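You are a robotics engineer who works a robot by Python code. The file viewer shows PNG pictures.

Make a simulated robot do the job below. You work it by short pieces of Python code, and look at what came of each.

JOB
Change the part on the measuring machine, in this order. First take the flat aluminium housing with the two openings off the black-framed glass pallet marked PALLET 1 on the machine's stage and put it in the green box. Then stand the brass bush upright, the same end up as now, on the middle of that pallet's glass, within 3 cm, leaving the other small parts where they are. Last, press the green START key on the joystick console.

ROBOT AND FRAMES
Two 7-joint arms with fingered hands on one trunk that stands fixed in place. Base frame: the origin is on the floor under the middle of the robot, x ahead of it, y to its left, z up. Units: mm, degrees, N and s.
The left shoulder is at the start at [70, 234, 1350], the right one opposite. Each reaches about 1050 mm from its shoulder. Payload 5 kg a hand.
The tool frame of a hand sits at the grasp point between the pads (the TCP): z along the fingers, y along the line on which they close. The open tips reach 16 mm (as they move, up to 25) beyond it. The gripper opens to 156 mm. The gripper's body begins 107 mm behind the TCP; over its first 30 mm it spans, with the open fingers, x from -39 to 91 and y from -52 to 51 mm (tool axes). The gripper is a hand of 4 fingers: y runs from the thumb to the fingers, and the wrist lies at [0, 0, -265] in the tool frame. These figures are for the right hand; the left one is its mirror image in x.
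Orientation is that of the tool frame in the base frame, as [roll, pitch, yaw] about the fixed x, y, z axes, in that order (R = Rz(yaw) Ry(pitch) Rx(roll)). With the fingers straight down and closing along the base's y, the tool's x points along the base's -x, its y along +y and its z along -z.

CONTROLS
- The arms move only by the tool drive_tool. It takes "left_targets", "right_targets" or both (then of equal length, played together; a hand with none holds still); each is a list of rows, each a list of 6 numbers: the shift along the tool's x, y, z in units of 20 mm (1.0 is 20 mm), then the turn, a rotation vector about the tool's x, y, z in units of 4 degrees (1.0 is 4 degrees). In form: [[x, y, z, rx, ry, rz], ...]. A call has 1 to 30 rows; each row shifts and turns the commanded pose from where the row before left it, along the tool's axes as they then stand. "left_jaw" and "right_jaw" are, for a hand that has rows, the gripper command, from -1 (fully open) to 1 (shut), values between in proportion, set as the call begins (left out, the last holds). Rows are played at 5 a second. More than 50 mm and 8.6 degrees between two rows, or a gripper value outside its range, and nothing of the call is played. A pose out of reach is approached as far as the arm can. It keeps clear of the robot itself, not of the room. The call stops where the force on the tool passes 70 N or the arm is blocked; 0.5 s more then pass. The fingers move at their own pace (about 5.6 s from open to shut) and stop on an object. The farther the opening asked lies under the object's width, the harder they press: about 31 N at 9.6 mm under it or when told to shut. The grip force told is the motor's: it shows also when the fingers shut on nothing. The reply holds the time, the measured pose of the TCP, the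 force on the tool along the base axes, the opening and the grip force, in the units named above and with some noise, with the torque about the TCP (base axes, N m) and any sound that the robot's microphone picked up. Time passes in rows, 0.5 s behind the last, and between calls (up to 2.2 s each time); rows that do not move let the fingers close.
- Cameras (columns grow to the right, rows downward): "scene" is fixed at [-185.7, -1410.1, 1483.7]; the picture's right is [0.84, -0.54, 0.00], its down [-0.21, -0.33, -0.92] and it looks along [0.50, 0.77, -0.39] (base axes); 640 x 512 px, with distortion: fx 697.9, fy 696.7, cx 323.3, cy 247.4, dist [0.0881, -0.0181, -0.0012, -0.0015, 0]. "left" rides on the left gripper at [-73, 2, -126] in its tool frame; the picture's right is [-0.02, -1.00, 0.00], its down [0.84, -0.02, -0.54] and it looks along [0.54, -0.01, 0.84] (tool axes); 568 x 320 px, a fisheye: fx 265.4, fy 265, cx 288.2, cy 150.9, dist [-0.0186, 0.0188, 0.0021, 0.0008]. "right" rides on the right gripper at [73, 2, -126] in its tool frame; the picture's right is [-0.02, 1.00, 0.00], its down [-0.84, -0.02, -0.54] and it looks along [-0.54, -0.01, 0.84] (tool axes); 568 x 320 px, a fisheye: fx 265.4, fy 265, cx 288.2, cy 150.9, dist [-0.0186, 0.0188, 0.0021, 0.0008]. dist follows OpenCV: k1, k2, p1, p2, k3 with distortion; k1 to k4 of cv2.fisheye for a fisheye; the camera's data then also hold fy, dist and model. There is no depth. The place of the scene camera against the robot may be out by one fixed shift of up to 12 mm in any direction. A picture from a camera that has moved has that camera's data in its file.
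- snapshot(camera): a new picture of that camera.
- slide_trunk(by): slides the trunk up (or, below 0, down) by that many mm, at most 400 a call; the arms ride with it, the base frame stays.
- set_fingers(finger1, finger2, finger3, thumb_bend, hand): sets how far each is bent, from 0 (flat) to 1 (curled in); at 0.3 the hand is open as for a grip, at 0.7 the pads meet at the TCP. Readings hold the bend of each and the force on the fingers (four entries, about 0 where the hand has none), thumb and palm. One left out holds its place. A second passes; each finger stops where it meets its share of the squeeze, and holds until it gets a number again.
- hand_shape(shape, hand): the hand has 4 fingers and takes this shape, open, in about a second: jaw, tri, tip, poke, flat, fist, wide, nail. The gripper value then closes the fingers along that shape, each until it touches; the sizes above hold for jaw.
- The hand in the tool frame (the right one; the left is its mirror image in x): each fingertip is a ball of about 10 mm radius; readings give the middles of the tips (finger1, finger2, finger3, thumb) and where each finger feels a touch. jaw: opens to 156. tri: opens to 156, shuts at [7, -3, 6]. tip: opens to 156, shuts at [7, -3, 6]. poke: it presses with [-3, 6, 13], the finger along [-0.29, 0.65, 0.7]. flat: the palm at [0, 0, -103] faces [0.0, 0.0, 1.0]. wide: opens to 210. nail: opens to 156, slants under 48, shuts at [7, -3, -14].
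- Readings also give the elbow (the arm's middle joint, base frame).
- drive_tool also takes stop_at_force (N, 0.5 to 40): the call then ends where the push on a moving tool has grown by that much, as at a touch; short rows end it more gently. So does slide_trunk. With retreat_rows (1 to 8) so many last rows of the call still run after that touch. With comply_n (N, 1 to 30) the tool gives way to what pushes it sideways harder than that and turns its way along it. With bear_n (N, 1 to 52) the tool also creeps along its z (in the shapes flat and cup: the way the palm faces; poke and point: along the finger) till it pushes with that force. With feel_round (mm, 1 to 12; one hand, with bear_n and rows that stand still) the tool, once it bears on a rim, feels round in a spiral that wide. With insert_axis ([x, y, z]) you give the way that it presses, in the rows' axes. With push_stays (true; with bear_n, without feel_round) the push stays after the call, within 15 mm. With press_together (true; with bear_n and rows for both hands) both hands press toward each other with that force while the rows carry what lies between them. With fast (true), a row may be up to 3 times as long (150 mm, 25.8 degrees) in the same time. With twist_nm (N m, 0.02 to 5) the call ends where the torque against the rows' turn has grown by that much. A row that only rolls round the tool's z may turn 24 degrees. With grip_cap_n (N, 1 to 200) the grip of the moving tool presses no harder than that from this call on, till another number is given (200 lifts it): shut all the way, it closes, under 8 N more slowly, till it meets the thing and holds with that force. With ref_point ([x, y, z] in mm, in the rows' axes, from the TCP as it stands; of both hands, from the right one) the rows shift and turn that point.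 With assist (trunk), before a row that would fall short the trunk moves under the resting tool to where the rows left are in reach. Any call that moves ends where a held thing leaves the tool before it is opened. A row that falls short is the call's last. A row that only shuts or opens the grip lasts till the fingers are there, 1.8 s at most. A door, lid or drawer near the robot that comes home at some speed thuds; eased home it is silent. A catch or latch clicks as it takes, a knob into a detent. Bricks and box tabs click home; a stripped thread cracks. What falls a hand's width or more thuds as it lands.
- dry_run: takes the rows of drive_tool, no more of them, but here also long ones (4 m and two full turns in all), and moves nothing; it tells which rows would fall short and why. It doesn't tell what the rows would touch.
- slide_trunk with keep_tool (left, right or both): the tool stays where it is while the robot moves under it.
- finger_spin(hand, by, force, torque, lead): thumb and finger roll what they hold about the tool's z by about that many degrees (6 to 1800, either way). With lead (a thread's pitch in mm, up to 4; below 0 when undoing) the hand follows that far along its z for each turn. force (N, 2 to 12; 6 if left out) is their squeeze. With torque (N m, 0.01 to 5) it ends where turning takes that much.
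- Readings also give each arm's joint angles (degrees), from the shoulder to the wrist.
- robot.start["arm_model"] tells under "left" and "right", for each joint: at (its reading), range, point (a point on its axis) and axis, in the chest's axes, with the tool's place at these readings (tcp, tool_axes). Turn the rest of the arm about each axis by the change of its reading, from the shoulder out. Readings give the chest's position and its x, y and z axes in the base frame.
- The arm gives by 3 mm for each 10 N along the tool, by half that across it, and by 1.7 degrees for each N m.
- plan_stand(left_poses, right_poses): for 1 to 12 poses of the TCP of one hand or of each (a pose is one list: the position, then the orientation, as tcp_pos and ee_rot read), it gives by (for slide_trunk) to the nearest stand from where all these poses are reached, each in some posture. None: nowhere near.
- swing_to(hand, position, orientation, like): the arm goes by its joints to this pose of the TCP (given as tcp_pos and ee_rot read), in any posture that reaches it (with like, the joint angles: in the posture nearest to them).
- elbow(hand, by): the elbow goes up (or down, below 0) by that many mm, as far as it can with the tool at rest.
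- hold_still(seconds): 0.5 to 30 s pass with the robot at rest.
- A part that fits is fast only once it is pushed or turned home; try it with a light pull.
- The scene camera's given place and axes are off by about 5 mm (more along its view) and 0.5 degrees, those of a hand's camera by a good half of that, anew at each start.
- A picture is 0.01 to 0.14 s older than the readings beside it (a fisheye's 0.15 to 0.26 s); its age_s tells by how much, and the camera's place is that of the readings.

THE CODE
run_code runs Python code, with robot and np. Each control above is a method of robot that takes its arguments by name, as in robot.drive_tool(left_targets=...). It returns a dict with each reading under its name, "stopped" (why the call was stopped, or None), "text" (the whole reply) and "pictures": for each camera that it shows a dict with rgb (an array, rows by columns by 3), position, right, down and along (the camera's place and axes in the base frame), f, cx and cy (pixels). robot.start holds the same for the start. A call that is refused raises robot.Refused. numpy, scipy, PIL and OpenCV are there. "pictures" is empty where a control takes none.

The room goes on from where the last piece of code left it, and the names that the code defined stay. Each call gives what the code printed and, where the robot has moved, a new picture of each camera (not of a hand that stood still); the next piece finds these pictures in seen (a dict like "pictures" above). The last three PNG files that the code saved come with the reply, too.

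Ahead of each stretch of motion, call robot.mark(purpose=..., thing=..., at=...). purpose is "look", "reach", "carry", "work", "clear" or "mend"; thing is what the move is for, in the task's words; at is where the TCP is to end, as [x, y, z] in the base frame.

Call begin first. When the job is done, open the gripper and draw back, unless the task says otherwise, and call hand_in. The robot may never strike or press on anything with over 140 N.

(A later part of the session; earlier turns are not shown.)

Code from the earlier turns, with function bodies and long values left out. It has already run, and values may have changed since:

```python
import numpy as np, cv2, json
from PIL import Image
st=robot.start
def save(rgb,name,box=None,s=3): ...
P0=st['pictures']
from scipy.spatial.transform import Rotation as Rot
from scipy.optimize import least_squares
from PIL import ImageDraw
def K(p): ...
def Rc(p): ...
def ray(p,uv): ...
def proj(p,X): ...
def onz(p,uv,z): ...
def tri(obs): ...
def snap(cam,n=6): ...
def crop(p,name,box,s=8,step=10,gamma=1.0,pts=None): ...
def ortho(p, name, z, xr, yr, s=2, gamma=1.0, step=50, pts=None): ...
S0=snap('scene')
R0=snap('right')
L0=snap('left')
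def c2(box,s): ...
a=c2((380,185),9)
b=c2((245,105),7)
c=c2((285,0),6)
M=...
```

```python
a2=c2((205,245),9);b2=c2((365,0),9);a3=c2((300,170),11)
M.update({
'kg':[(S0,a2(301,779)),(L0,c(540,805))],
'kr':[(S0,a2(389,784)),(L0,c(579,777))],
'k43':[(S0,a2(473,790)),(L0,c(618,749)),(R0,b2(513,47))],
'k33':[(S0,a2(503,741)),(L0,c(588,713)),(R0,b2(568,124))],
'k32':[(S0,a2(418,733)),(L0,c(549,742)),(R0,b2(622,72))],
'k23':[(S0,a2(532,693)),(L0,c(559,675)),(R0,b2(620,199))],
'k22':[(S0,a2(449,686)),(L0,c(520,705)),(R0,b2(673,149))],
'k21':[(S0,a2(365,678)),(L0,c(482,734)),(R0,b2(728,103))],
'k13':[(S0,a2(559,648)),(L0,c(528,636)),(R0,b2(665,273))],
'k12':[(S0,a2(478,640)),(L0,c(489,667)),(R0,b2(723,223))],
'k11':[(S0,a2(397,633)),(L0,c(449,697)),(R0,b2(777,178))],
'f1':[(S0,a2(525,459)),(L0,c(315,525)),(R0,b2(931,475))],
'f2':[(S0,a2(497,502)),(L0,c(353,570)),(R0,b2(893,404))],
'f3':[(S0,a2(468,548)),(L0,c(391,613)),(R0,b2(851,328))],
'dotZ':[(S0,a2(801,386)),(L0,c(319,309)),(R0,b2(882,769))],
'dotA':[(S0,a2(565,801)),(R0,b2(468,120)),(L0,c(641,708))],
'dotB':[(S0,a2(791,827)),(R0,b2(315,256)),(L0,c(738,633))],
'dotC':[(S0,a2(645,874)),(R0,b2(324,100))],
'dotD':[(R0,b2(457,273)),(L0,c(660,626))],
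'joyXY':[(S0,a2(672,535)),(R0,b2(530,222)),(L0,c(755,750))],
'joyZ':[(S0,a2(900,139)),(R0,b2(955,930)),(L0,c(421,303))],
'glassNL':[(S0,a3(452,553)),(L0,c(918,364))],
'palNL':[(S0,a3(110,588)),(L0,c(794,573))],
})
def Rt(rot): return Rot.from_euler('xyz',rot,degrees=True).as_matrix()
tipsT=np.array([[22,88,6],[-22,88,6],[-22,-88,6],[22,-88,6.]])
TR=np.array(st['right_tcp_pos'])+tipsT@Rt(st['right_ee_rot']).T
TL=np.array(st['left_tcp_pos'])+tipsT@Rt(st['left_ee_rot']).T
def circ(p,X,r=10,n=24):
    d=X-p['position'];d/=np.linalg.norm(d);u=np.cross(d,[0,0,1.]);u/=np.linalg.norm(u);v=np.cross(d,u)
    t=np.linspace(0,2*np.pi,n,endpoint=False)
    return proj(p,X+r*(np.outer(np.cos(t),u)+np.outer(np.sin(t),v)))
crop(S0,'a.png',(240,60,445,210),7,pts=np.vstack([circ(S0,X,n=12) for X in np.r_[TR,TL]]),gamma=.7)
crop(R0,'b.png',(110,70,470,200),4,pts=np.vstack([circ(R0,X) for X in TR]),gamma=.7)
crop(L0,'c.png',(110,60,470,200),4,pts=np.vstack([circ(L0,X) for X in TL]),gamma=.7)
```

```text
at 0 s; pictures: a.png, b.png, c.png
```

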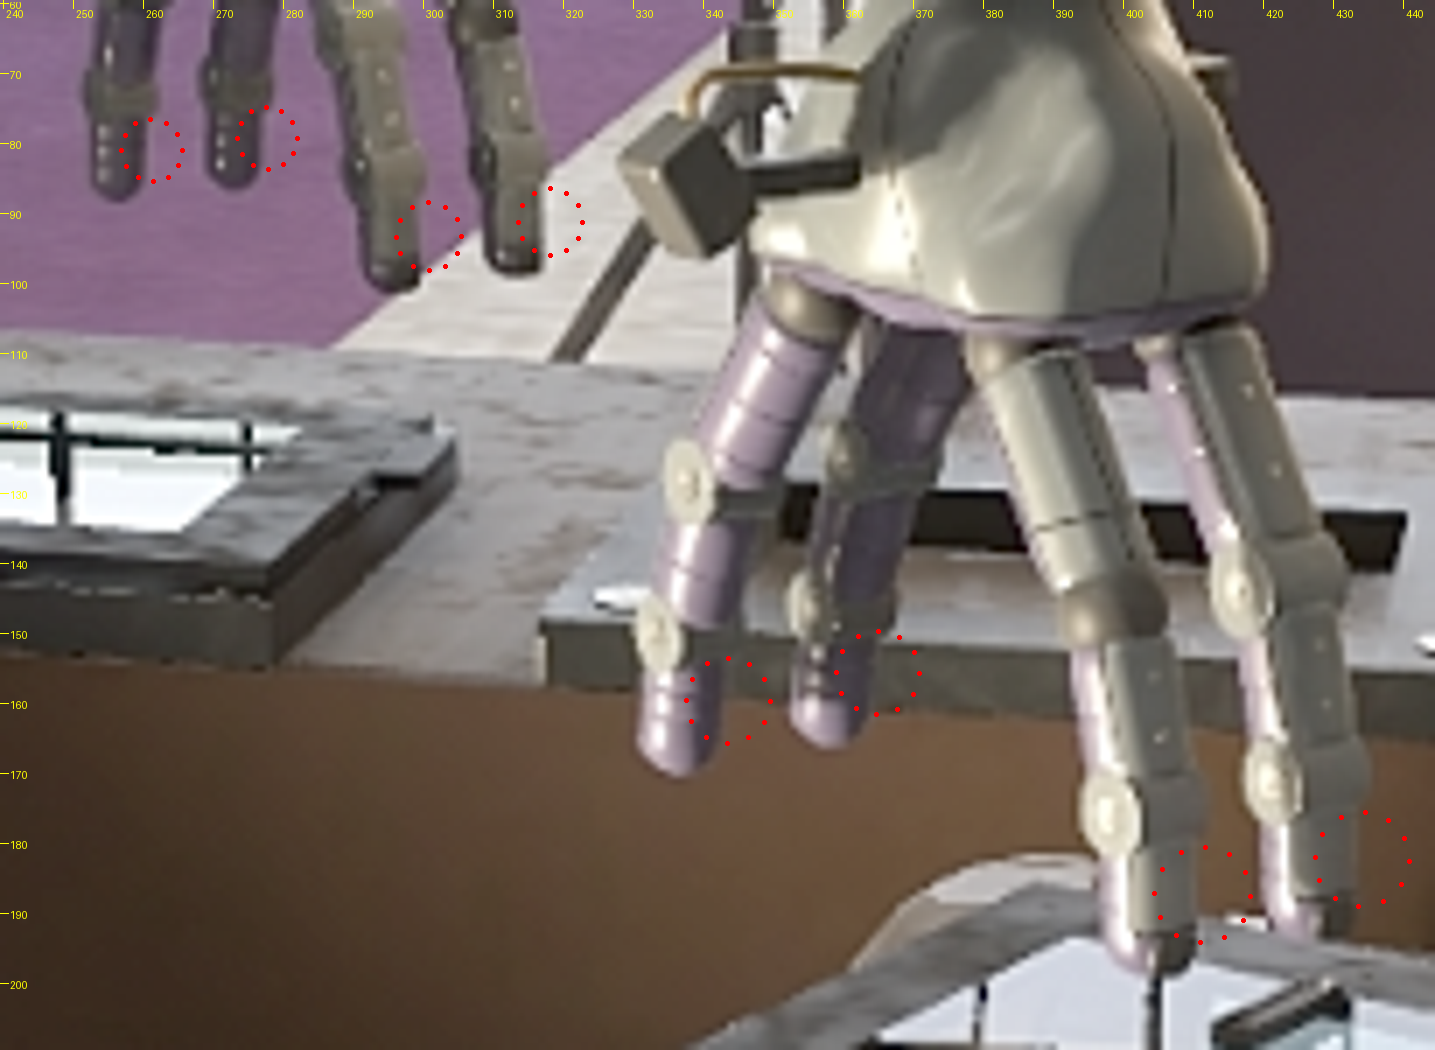

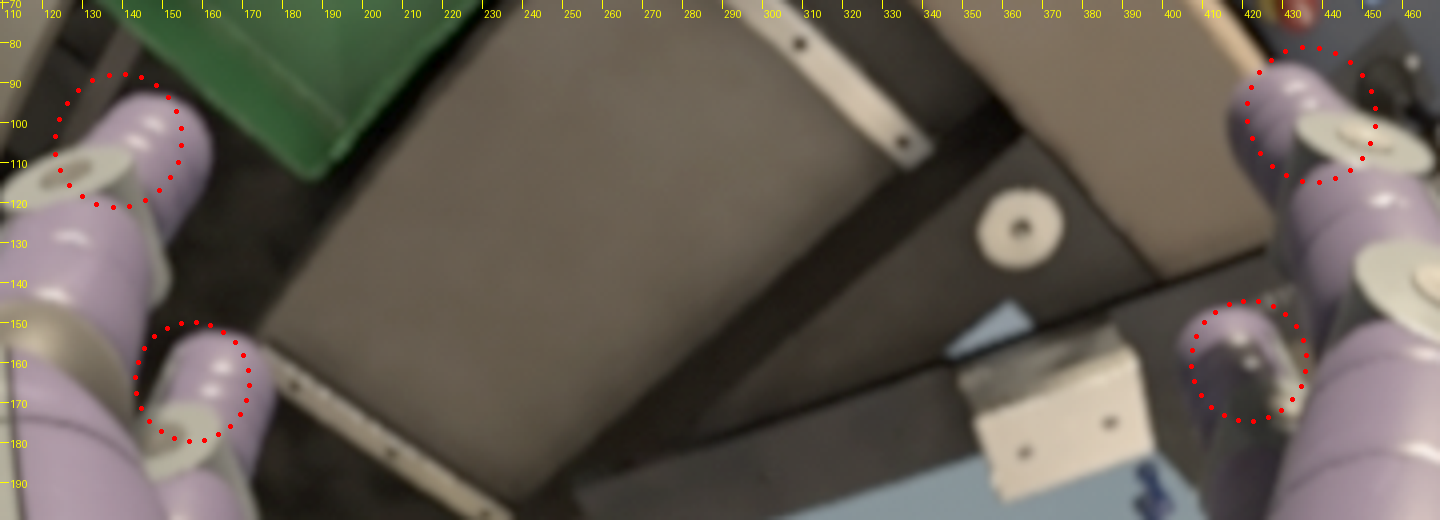

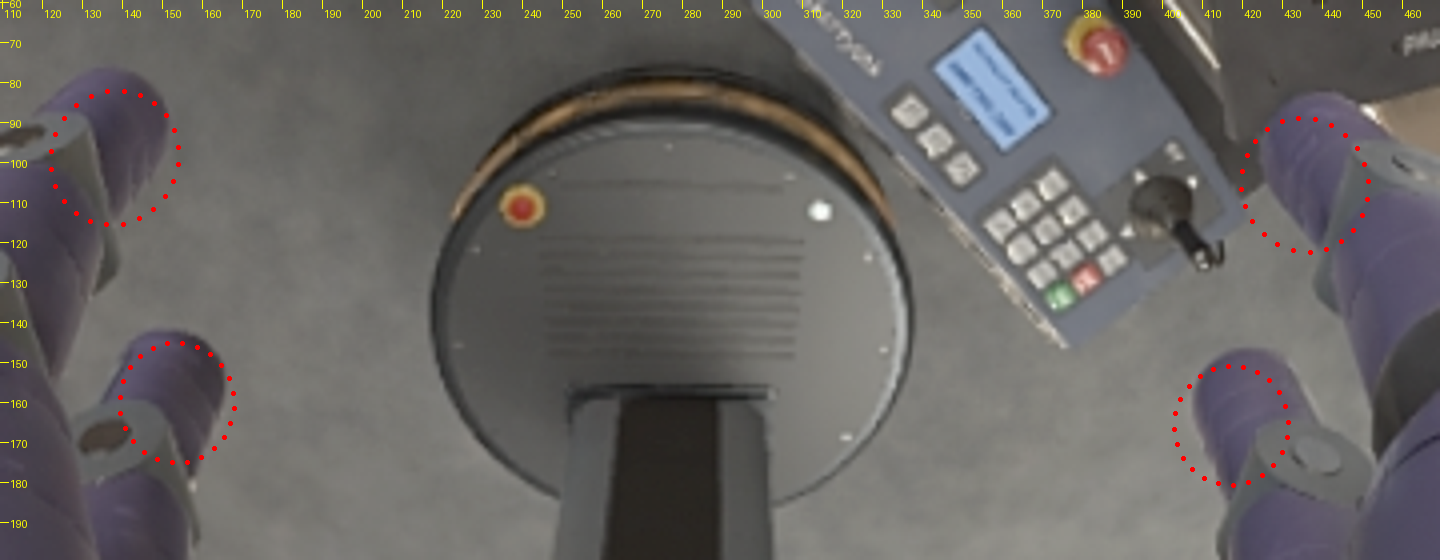

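```python
S0['cam']='scene';R0['cam']='right';L0['cam']='left'
a4=c2((240,60),7);b4=c2((110,70),4);c4=c2((110,60),4)
KN=[(S0,a4(*uv),X,1.0) for uv,X in zip([(678,734),(829,708),(1306,895),(1147,929),(118,170),(234,158),(514,243),(392,259)],np.r_[TR,TL])]
KN+=[(R0,b4(*uv),X,2.5) for uv,X in zip([(1285,122),(1229,360),(222,384),(156,150)],TR)]
KN+=[(L0,c4(*uv),X,2.5) for uv,X in zip([(174,384),(112,127),(1320,151),(1244,402)],TL)]
CI={'scene':0,'right':1,'left':2}
COR=np.zeros((3,6))
def cor(p,C=None):
    C=COR if C is None else C
    v=C[CI[p['cam']]];R=Rc(p);q=dict(p)
    q['position']=p['position']+v[:3]@R
    R2=Rot.from_rotvec(np.radians(v[3:])).as_matrix()@R
    q['right'],q['down'],q['along']=R2
    return q
def BA(M,KN,verbose=True):
    global COR
    names=list(M);X0=np.array([tri([(cor(p),uv) for p,uv in M[k]])[0] for k in names])
    sig=np.array([[7,7,9,.4,.4,.4],[2.5,2.5,3.5,.3,.3,.3],[2.5,2.5,3.5,.3,.3,.3]])
    groups={}
    for i,k in enumerate(names):
        for p,uv in M[k]: groups.setdefault(id(p),[p,[],[]]); groups[id(p)][1].append(i); groups[id(p)][2].append(uv)
    def f(x):
        C=x[:18].reshape(3,6);X=x[18:].reshape(-1,3);r=[(C/sig).ravel()]
        for p,ii,uv in groups.values(): r.append(((proj(cor(p,C),X[ii])-np.array(uv))/0.5).ravel())
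        for p,uv,Y,s in KN: r.append((proj(cor(p,C),Y)-uv)/s)
        return np.concatenate(r)
    s=least_squares(f,np.r_[COR.ravel(),X0.ravel()],loss='soft_l1',f_scale=2)
    COR=s.x[:18].reshape(3,6);X=dict(zip(names,s.x[18:].reshape(-1,3)))
    print(np.round(COR,2).tolist(),s.cost)
    if verbose:
        for k in names: print(k,X[k],[np.round(proj(cor(p),X[k])-uv,1).tolist() for p,uv in M[k]])
        print([np.round(proj(cor(p),Y)-uv,1).tolist() for p,uv,Y,s in KN])
    return X
X=BA(M,KN)
ortho(cor(S0),'a.png',X['glassNR'][2],(500,1020),(-700,-80),2,gamma=.7)
ortho(cor(R0),'b.png',X['glassNR'][2],(500,1020),(-700,-80),2,gamma=.7)
```

```text
[[6.6, -4.51, -4.83, -0.07, -0.29, 0.47], [-0.56, 0.0, -8.04, 0.0, 0.06, -0.2], [-0.98, 2.91, 2.31, 0.37, -0.07, -0.11]] 14.080765682646767
hole1 [ 648.4 -423.4  995.3] [[0.2, -0.1], [0.0, -0.1], [-0.0, 0.0]]
hole2 [ 661.3 -456.4  995.5] [[-0.1, -0.2], [-0.1, -0.1], [-0.0, -0.1]]
disc [ 589.  -456.   949.1] [[0.0, 0.2], [0.2, 0.0], [0.2, 0.0]]
nut [ 747.  -501.1  966.7] [[0.1, -0.3], [-0.0, -0.3], [0.0, -0.1]]
bushtop [ 822.8 -552.6  977. ] [[-0.0, 0.0], [-0.0, 0.1]]
bushbase [ 824.1 -552.3  962.9] [[-0.1, 0.1], [-0.0, 0.1]]
glassNR [ 735.7 -567.   958.4] [[-0.3, 0.3], [-0.1, 0.4]]
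glassFR [ 943.6 -485.6  958.9] [[-0.0, 0.0], [-0.0, 0.0]]
palNR [ 706.1 -637.9  959.5] [[-0.0, 0.0], [-0.0, 0.0]]
h_big [ 836.2 -428.   973.9] [[0.1, -0.1], [0.0, -0.2]]
h_small [ 857.9 -415.7  974.2] [[-0.0, 0.0], [-0.0, 0.0]]
h1 [ 806.8 -421.   973.3] [[-0.1, 0.0], [-0.0, 0.1]]
h2 [ 827.7 -454.7  972.6] [[-0.3, 0.3], [-0.1, 0.4]]
h3 [ 884.  -422.4  973.1] [[0.2, -0.3], [0.1, -0.4]]
h4 [ 859.1 -389.9  974.1] [[0.1, -0.1], [0.0, -0.2]]
s1 [ 754.4 -425.5  963.5] [[0.1, -0.1], [0.0, -0.1]]
s2 [ 764.4 -443.6  964.5] [[-0.1, 0.1], [-0.0, 0.1]]
s3 [ 775.5 -465.2  964.4] [[-0.0, 0.0], [-0.0, 0.0]]
blue1top [ 704.4 -383.   987.5] [[-0.1, 0.1], [-0.1, 0.4], [-0.2, 0.2]]
blue2top [ 724.  -380.6  987.2] [[0.2, -0.3], [-0.0, -0.3], [-0.0, -0.0]]
kg [ 368.2 -260.7  758.6] [[0.1, 0.0], [-0.1, 0.1]]
kr [ 383.3 -275.4  759.8] [[0.1, 0.0], [-0.0, 0.1]]
k43 [ 397.5 -290.   760.8] [[0.1, 0.1], [-0.1, 0.3], [0.0, 0.1]]
k33 [ 414.  -273.2  760.5] [[0.0, 0.1], [0.0, 0.1], [0.1, 0.1]]
k32 [ 399.2 -258.8  760. ] [[-0.1, 0.2], [0.1, 0.1], [0.1, 0.2]]
k23 [ 430.5 -256.8  760.7] [[-0.0, 0.1], [-0.0, 0.1], [0.0, 0.1]]
k22 [ 415.9 -242.6  760.2] [[-0.1, 0.1], [0.1, 0.0], [0.1, 0.1]]
k21 [ 401.5 -228.   760. ] [[0.1, -0.0], [-0.1, 0.1], [-0.1, -0.0]]
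k13 [ 446.9 -240.6  760.2] [[0.1, 0.2], [0.1, 0.0], [0.2, -0.0]]
k12 [ 432.3 -226.1  760.3] [[-0.1, -0.0], [0.0, 0.0], [-0.1, 0.1]]
k11 [ 418.1 -211.3  759.9] [[-0.2, -0.2], [-0.0, -0.1], [-0.2, -0.0]]
f1 [ 488.1 -147.7  760.1] [[0.1, -0.1], [-0.1, 0.0], [-0.1, -0.1]]
f2 [ 470.8 -164.6  760.2] [[-0.0, -0.1], [-0.0, -0.1], [-0.1, -0.1]]
f3 [ 453.1 -182.   759.8] [[-0.1, -0.1], [-0.0, 0.0], [-0.1, 0.0]]
dotZ [ 572.5 -142.2  756.7] [[-0.1, -0.2], [0.0, -0.2], [-0.1, -0.2]]
dotA [ 416.4 -298.5  756.5] [[0.0, -0.1], [0.0, -0.2], [0.0, -0.1]]
dotB [ 454.3 -336.1  756.4] [[-0.1, -0.1], [-0.0, -0.2], [0.0, -0.2]]
dotC [ 416.5 -336.   755.7] [[0.1, 0.0], [0.1, -0.1]]
dotD [ 454.6 -298.6  757.8] [[0.0, -0.0], [0.0, -0.0]]
joyXY [ 435.  -317.5  828.3] [[0.0, 0.1], [0.0, 0.1], [0.0, 0.1]]
joyZ [ 591.2 -161.5  829.3] [[-0.1, 0.4], [0.3, 0.2], [0.1, 0.0]]
glassNL [ 617.2 -266.4  958.3] [[-0.2, 0.0], [0.1, -0.1]]
palNL [ 553.7 -242.9  956.2] [[-0.0, -0.0], [0.0, -0.0]]
[[0.4, -0.6], [0.1, -0.7], [0.0, 0.1], [-0.0, 0.1], [0.1, 0.0], [-0.0, 0.1], [-0.1, 0.5], [0.0, 0.2], [0.9, 0.0], [0.6, -0.6], [-1.2, -0.7], [-2.0, 0.2], [0.0, -0.8], [-0.1, 0.8], [-1.1, 1.4], [-0.6, -0.1]]
at 0 s; pictures: a.png, b.png
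```

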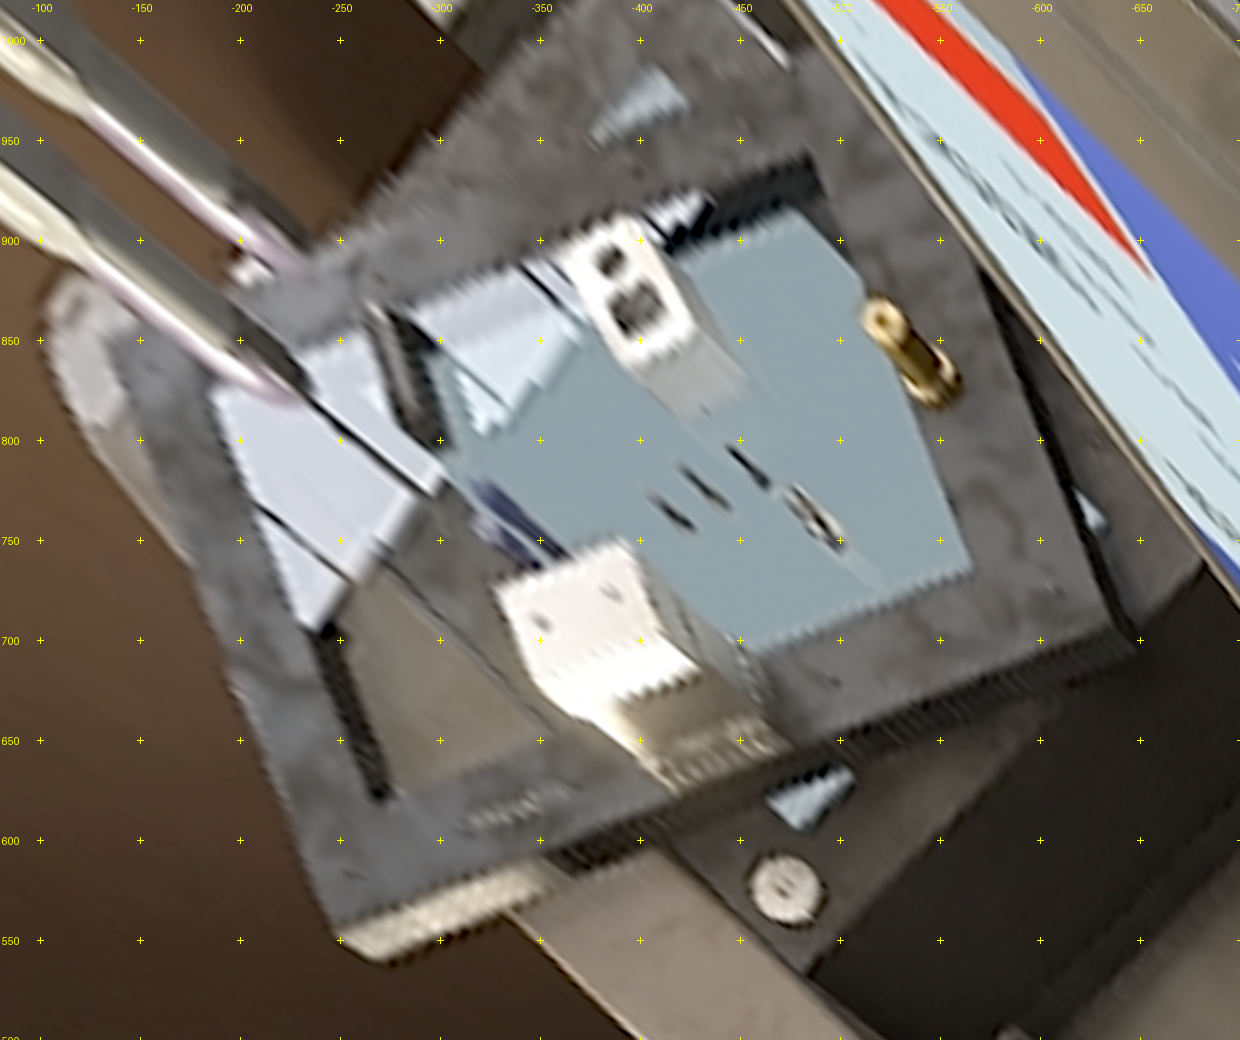

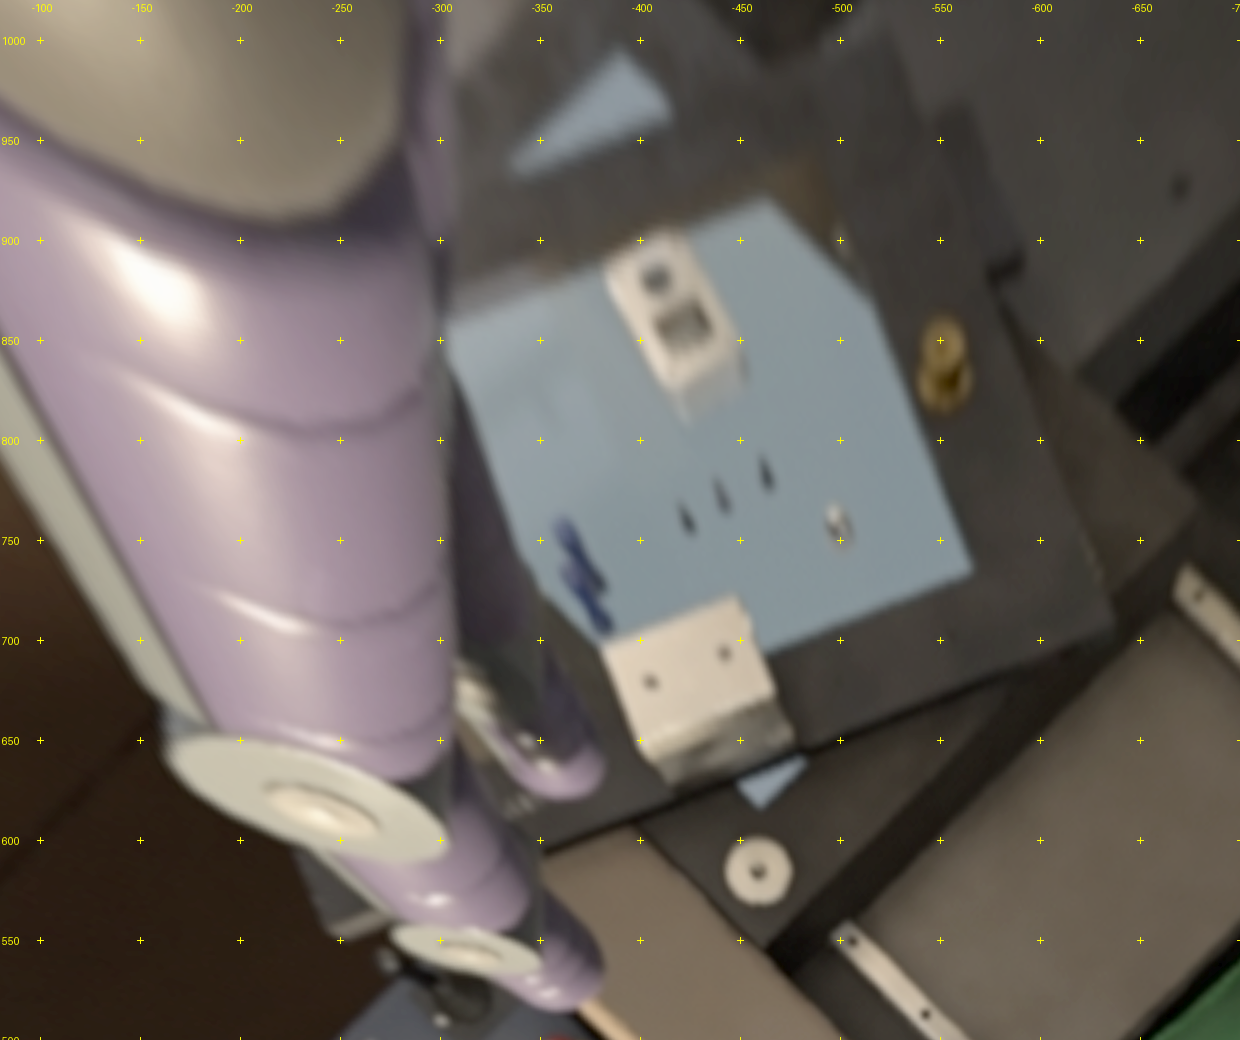

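```python
cS=cor(S0);cR=cor(R0);cL=cor(L0)
for nm,uv in [('probe',(520,151)),('lens',(598,165)),('headL',(483,88)),('headC',(515,108)),('headR',(620,112)),('headTop',(487,0))]:
    d=ray(cS,uv);print(nm,[np.round(cS['position']+d*t).tolist() for t in (1200,1300,1400,1500,1600)])
crop(S0,'a.png',(440,0,640,200),6,gamma=0.8)
crop(S0,'b.png',(290,270,540,512),5,gamma=0.7)
crop(R0,'c.png',(0,0,290,200),5,gamma=0.6)
```

```text
probe [[698.0, -658.0, 1188.0], [772.0, -595.0, 1163.0], [845.0, -532.0, 1138.0], [918.0, -468.0, 1113.0], [992.0, -405.0, 1088.0]]
lens [[769.0, -754.0, 1177.0], [848.0, -699.0, 1151.0], [928.0, -644.0, 1125.0], [1007.0, -588.0, 1099.0], [1086.0, -533.0, 1073.0]]
headL [[667.0, -593.0, 1283.0], [737.0, -524.0, 1265.0], [808.0, -456.0, 1248.0], [879.0, -387.0, 1231.0], [949.0, -318.0, 1214.0]]
headC [[699.0, -636.0, 1254.0], [773.0, -571.0, 1234.0], [846.0, -506.0, 1215.0], [919.0, -441.0, 1195.0], [993.0, -376.0, 1176.0]]
headR [[794.0, -757.0, 1258.0], [876.0, -703.0, 1239.0], [957.0, -648.0, 1220.0], [1039.0, -593.0, 1200.0], [1120.0, -538.0, 1181.0]]
headTop [[672.0, -576.0, 1414.0], [743.0, -506.0, 1408.0], [814.0, -436.0, 1402.0], [886.0, -366.0, 1395.0], [957.0, -296.0, 1389.0]]
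at 0 s; pictures: a.png, b.png, c.png
```

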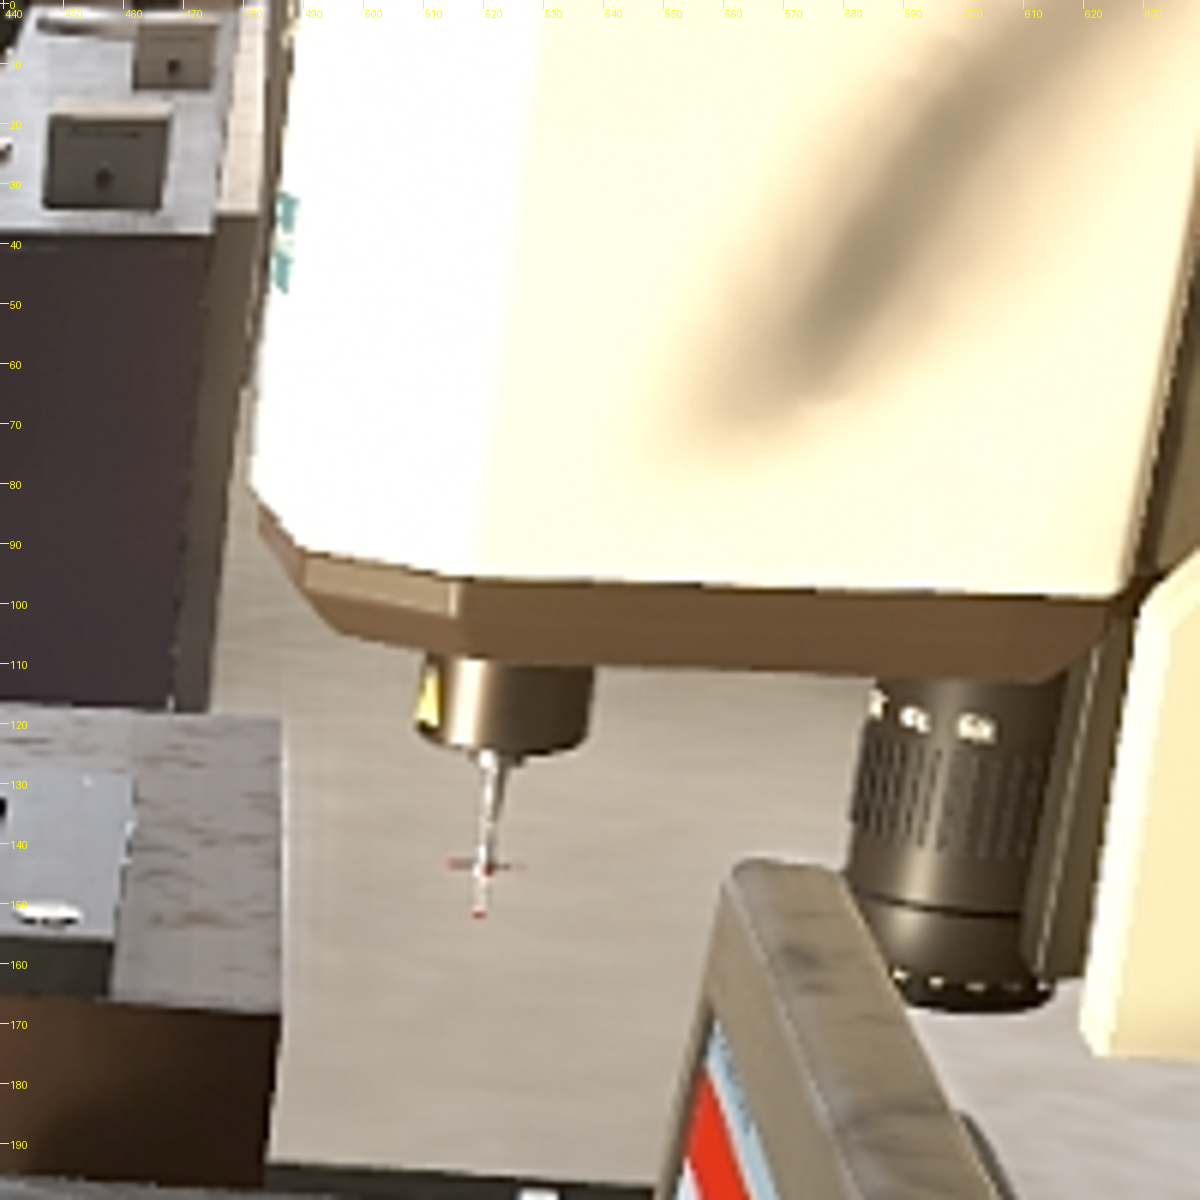

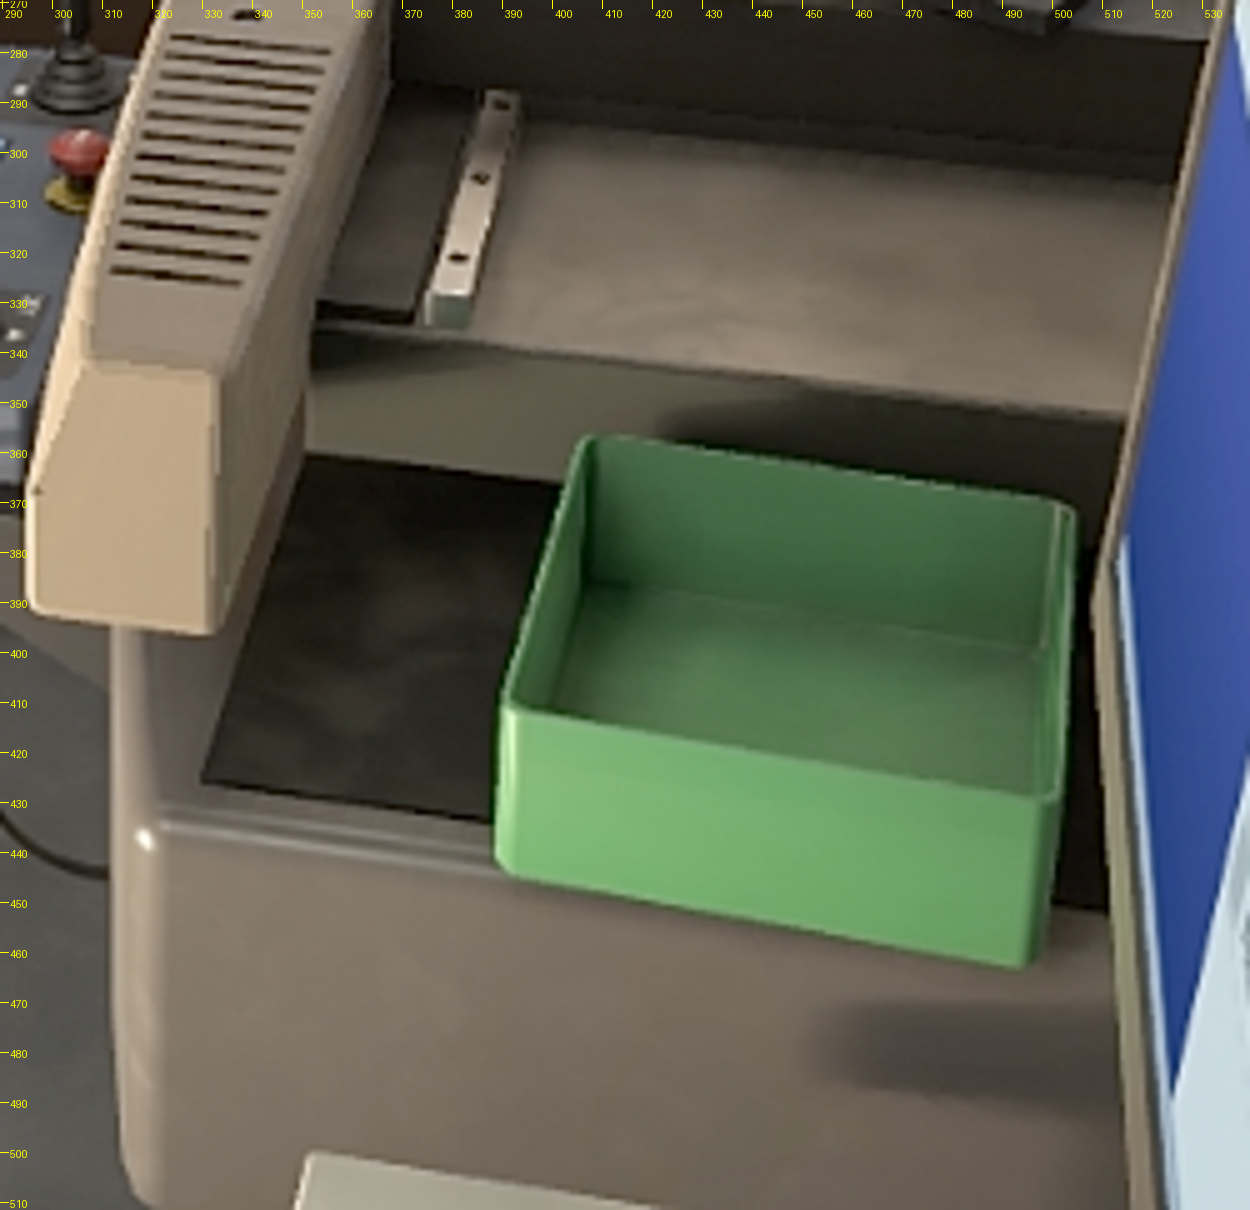

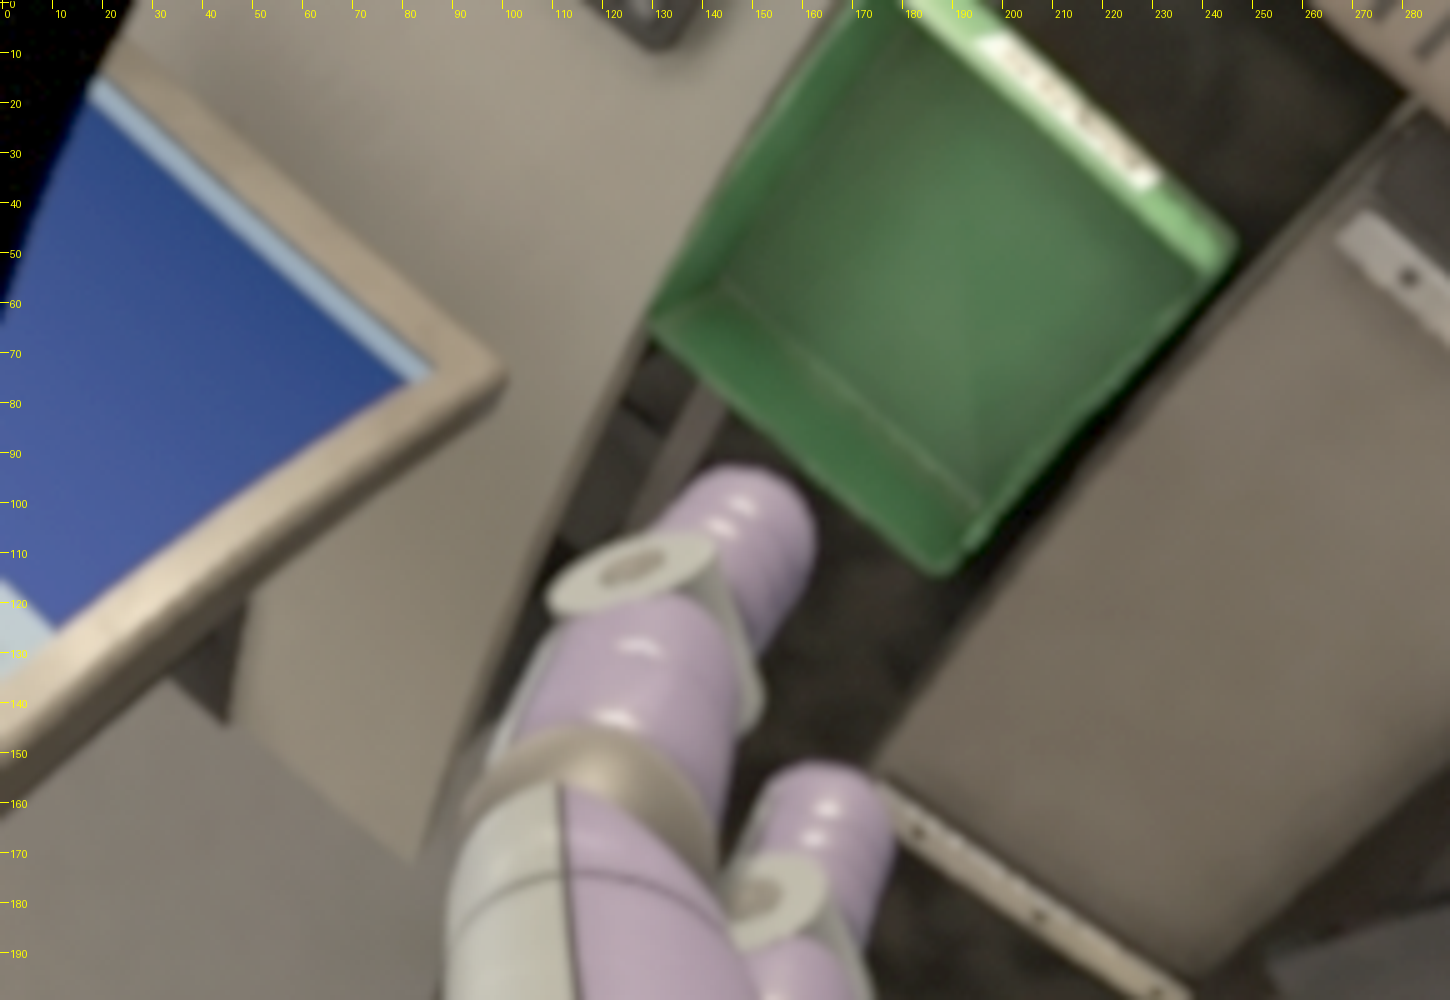

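```python
a5=c2((290,270),5);b5=c2((0,0),5)
M.update({
'boxA':[(S0,a5(585,437)),(R0,b5(1210,277))],
'boxB':[(S0,a5(1074,507)),(R0,b5(938,574))],
'boxC':[(S0,a5(1053,798)),(R0,b5(648,322))],
'boxfloorB':[(S0,a5(1043,651)),(R0,b5(983,507))],
'bar1':[(S0,a5(458,257)),(R0,b5(1409,277)),(L0,c(1372,753))],
'bar2':[(S0,a5(481,178)),(R0,b4(800,44)),(L0,c(1343,649))],
'bar3':[(S0,a5(502,105)),(R0,b4(903,142))],
'monBL':[(S0,a5(1120,560)),(R0,b5(437,372))],
})
X=BA(M,KN,False)
cS=cor(S0);cR=cor(R0);cL=cor(L0)
for k in list(M)[-8:]+['kg','bushtop','h_big']: print(k,X[k],[np.round(proj(cor(p),X[k])-uv,1).tolist() for p,uv in M[k]])
zr=X['boxB'][2]
print('boxD',onz(cS,a5(505,705),zr))
for uv in [(1025,968),(505,874)]:
    print([onz(cS,a5(*uv),z) for z in (750,760,770,780)])
# cover ends
for z in (920,930,940,950):
    print(z,'near end',onz(cS,a5(218,372),z),onz(cS,a5(85,366),z),'far end',onz(cS,a3(1060,130),z),onz(cS,a3(940,130),z))
# light plate corners
print(tri([(cS,a(172,628)),(cR,b(822,281))]), tri([(cS,a(1195,210)),(cR,b(840,1166))]))
print(onz(cS,a(1248,727),947))
d=ray(cS,(566,144));print('montop',[np.round(cS['position']+d*t).tolist() for t in (700,750,800,850,900)])
ortho(cS,'a.png',945,(200,1200),(-1000,0),1,gamma=.6,step=100)
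ortho(cR,'b.png',770,(100,1400),(-1200,0),1,gamma=.5,step=100)
crop(R0,'c.png',(150,190,500,320),5,gamma=0.45)
```

```text
[[6.9, -3.97, -4.63, -0.1, -0.28, 0.48], [-0.31, 0.07, -8.35, -0.01, 0.11, -0.21], [-1.03, 2.87, 2.39, 0.39, -0.1, -0.12]] 16.43109685849405
boxA [ 493.9 -648.3  859.2] [[0.4, -0.1], [0.2, -0.3]]
boxB [ 599.4 -766.3  860.5] [[-0.1, 0.1], [-0.1, 0.1]]
boxC [ 483.7 -868.5  860.2] [[0.3, -0.1], [0.2, -0.4]]
boxfloorB [ 594.9 -764.6  805.3] [[-0.1, 0.1], [-0.1, 0.2]]
bar1 [ 489.7 -580.7  897.3] [[0.2, 0.0], [0.1, -0.1], [-0.0, 0.1]]
bar2 [ 532.4 -538.   897.3] [[-0.0, -0.0], [0.0, -0.1], [0.1, -0.1]]
bar3 [ 575.7 -495.   897.1] [[-0.1, 0.0], [-0.0, 0.1]]
monBL [ 468.6 -892.2  958.5] [[-0.3, 0.2], [-0.2, 0.4]]
kg [ 368.2 -261.   758.8] [[0.1, 0.0], [-0.1, 0.1]]
bushtop [ 822.6 -552.7  977.2] [[-0.0, 0.0], [-0.0, 0.0]]
h_big [ 835.9 -428.2  974.1] [[0.1, -0.1], [0.0, -0.2]]
boxD [ 377.1 -752.3  860.5]
[array([ 529.6, -827.3,  750. ]), array([ 520. , -835.3,  760. ]), array([ 510.4, -843.3,  770. ]), array([ 500.8, -851.2,  780. ])]
[array([ 419.4, -706.5,  750. ]), array([ 411.3, -716.1,  760. ]), array([ 403.2, -725.7,  770. ]), array([ 395. , -735.3,  780. ])]
920 near end [ 354.6 -631.4  920. ] [ 321.2 -606.   920. ] far end [966.  -21.3 920. ] [941.   -5.9 920. ]
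930 near end [ 345.2 -645.2  930. ] [ 312.4 -620.3  930. ] far end [945.8 -45.8 930. ] [921.3 -30.7 930. ]
940 near end [ 335.8 -659.   940. ] [ 303.5 -634.5  940. ] far end [925.6 -70.3 940. ] [901.6 -55.5 940. ]
950 near end [ 326.4 -672.8  950. ] [ 294.7 -648.7  950. ] far end [905.5 -94.8 950. ] [881.8 -80.3 950. ]
(array([ 624.1, -456.2,  946.3]), [array([-0.3,  0.1]), array([-0.2,  0.4])]) (array([1014.6, -384.3,  946.4]), [array([ 0.1, -0.1]), array([ 0. , -0.1])])
[ 781.6 -615.9  947. ]
montop [[359.0, -1003.0, 1323.0], [397.0, -974.0, 1311.0], [436.0, -944.0, 1299.0], [475.0, -915.0, 1287.0], [513.0, -885.0, 1276.0]]
at 0 s; pictures: a.png, b.png, c.png
```

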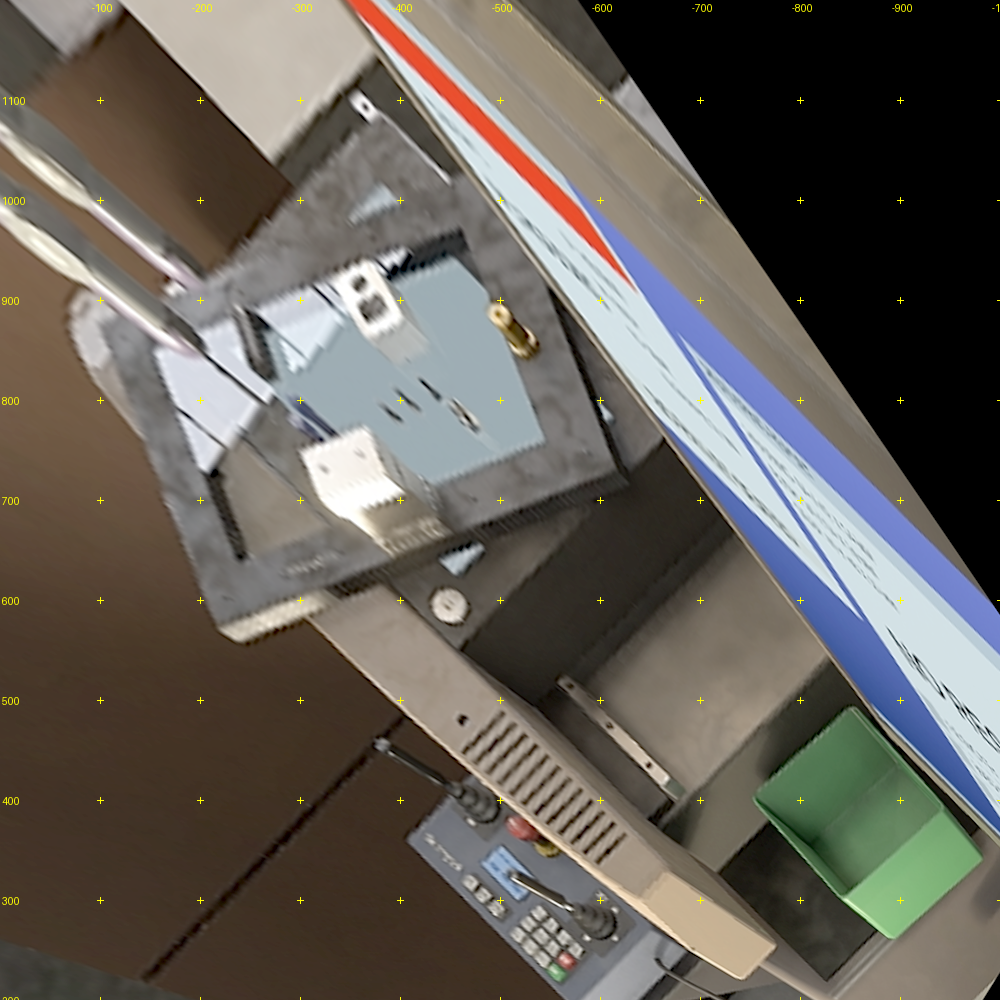

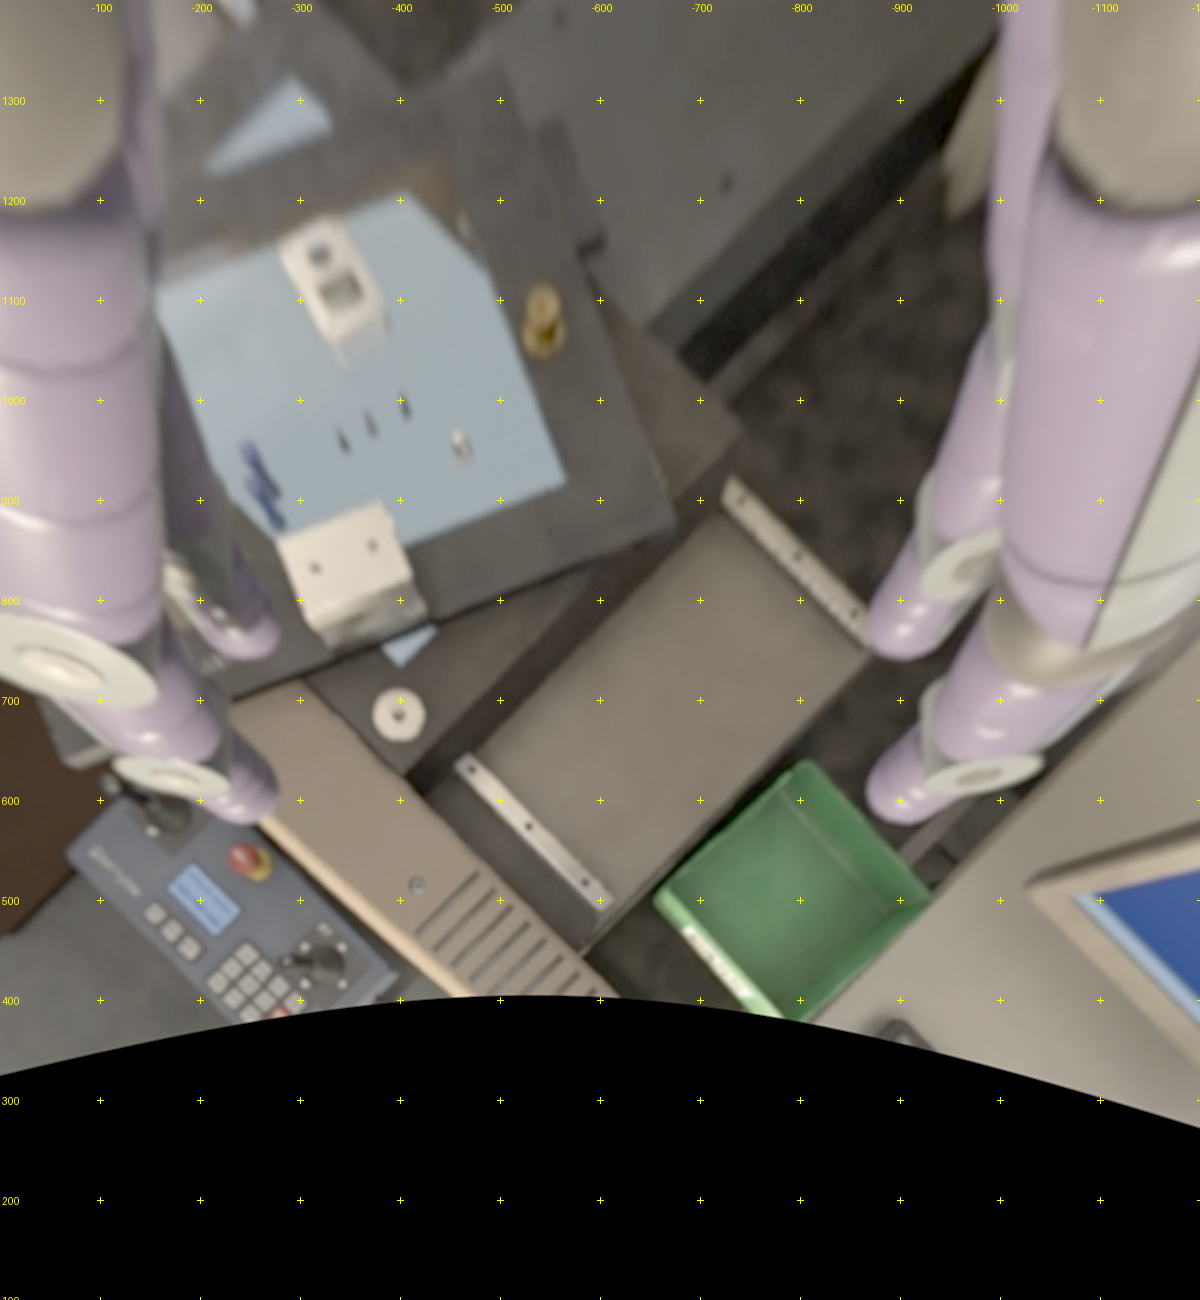

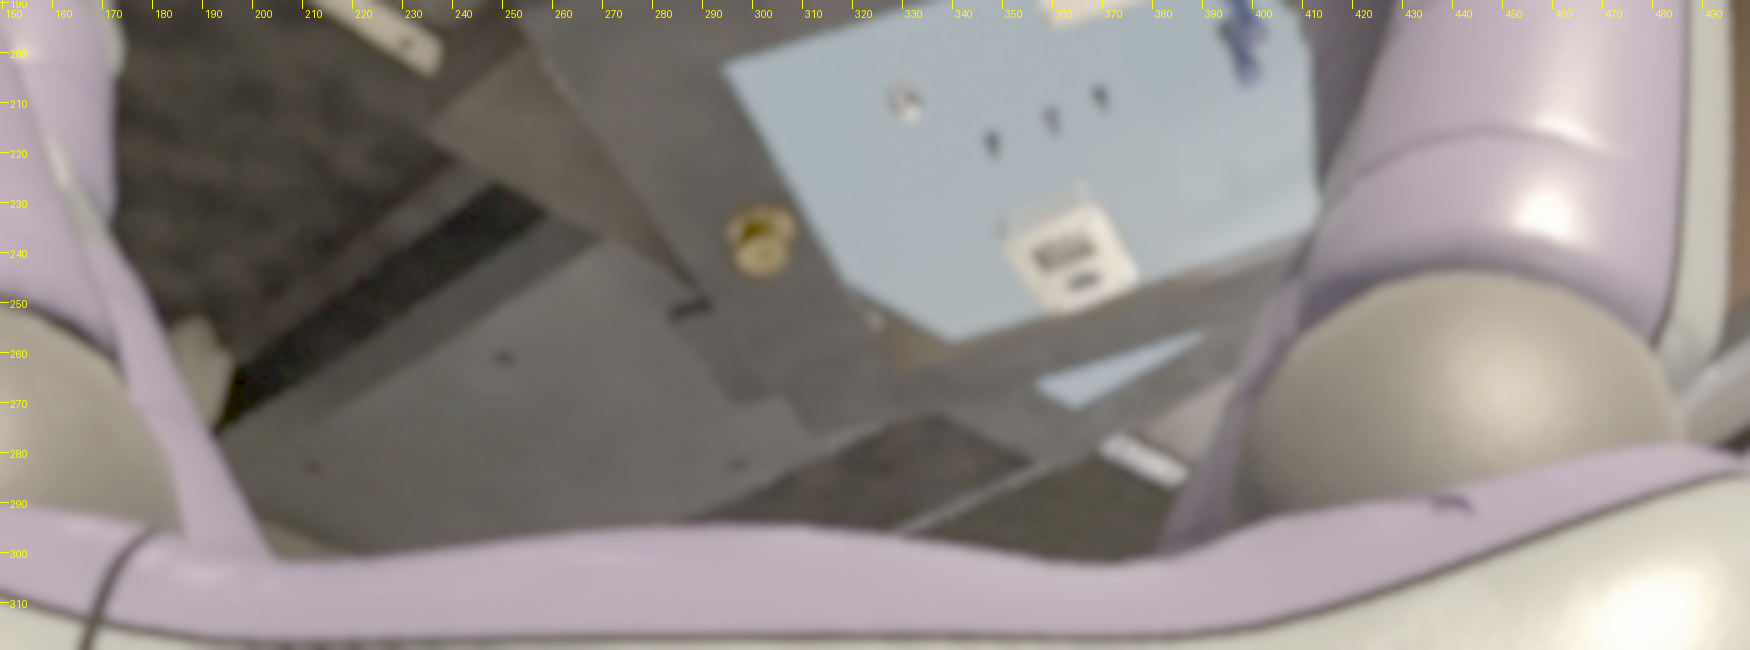

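```python
from scipy.spatial.transform import Slerp
from scipy.interpolate import CubicSpline
def ori(psi,th):
    p,t=np.radians([psi,th])
    z=np.array([np.sin(t)*np.cos(p),np.sin(t)*np.sin(p),-np.cos(t)]);y=np.array([-np.sin(p),np.cos(p),0])
    return np.c_[np.cross(y,z),y,z]
def eul(R): return Rot.from_matrix(R).as_euler('xyz',degrees=True)
last=dict(st)
def pose(h='right'): return np.array(last[h+'_tcp_pos'],float),Rt(last[h+'_ee_rot'])
def show(r,h='right'):
    global last
    last.update({k:v for k,v in r.items() if k!='pictures'})
    print('t',r.get('time_s'),'stopped:',r['stopped'])
    for k in ['tcp_pos','ee_rot','wrist_force','torque','finger_gap','grasp_force','bend','finger forces','fingertips','joint angles','elbow']:
        print('  ',k,r.get(h+'_'+k))
    for k in r:
        if k not in st: print('  +',k,r[k])
def torows(p0,R0_,poses):
    rows=[]
    for p,R in poses:
        rows.append(np.r_[R0_.T@(p-p0)/20,Rot.from_matrix(R0_.T@R).as_rotvec(degrees=True)/4].tolist());p0,R0_=p,R
    return rows
def path(wps,step=35,ang=6,blend=30,start=None,h='right',ease=True):
    p0,R0_=start or pose(h)
    W=[(p0,R0_)]+[(np.array(p,float),R) for p,R in wps]
    cost=[max(np.linalg.norm(b[0]-a[0])/step,Rot.from_matrix(a[1].T@b[1]).magnitude()*57.3/ang,1e-3) for a,b in zip(W,W[1:])]
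    s=np.r_[0,np.cumsum(cost)];P=np.array([w[0] for w in W]);sl=Slerp(s,Rot.from_matrix([w[1] for w in W]))
    n=int(np.ceil(s[-1]+(2 if ease else 0)));w=np.ones(n)
    if ease and n>=5: w[[0,-1]]=.33;w[[1,-2]]=.67
    ss=np.cumsum(w)/w.sum()*s[-1];ss[-1]=s[-1]
    out=[]
    for t in ss:
        hw=max(0,min(blend/step,t,s[-1]-t));tt=np.clip(np.linspace(t-hw,t+hw,9),0,s[-1])
        out.append((np.array([np.interp(tt,s,P[:,i]).mean() for i in range(3)]),sl(tt).mean().as_matrix()))
    return torows(p0,R0_,out),out
Hc=np.mean([X[k] for k in ['h1','h2','h3','h4']],0);print(Hc)
Rh=ori(-59.5,30)
pre=np.array([Hc[0],Hc[1],982])-100*Rh[:,2]
rows,ps=path([(pre,Rh),(pre+100*Rh[:,2],Rh)])
print(len(rows),robot.dry_run(right_targets=rows)['text'])
print(robot.plan_stand(right_poses=[[*p,*eul(R)] for p,R in [((844,-422,982),Rh),((488,-758,830),ori(-48,30)),((824,-552,978),ori(-40,40)),((780,-376,978),ori(-35,40)),((368,-261,770),ori(0,0))]])['text'])
```

```text
[ 844.1 -422.3  973.5]
17 every row is in reach
right fingertips at the last pose, as now bent (base frame): [[910.0, -364.0, 966.0], [930.0, -397.0, 988.0], [780.0, -485.0, 988.0], [760.0, -452.0, 966.0]]
by: -100.0
at 0 s; pictures: scene
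```

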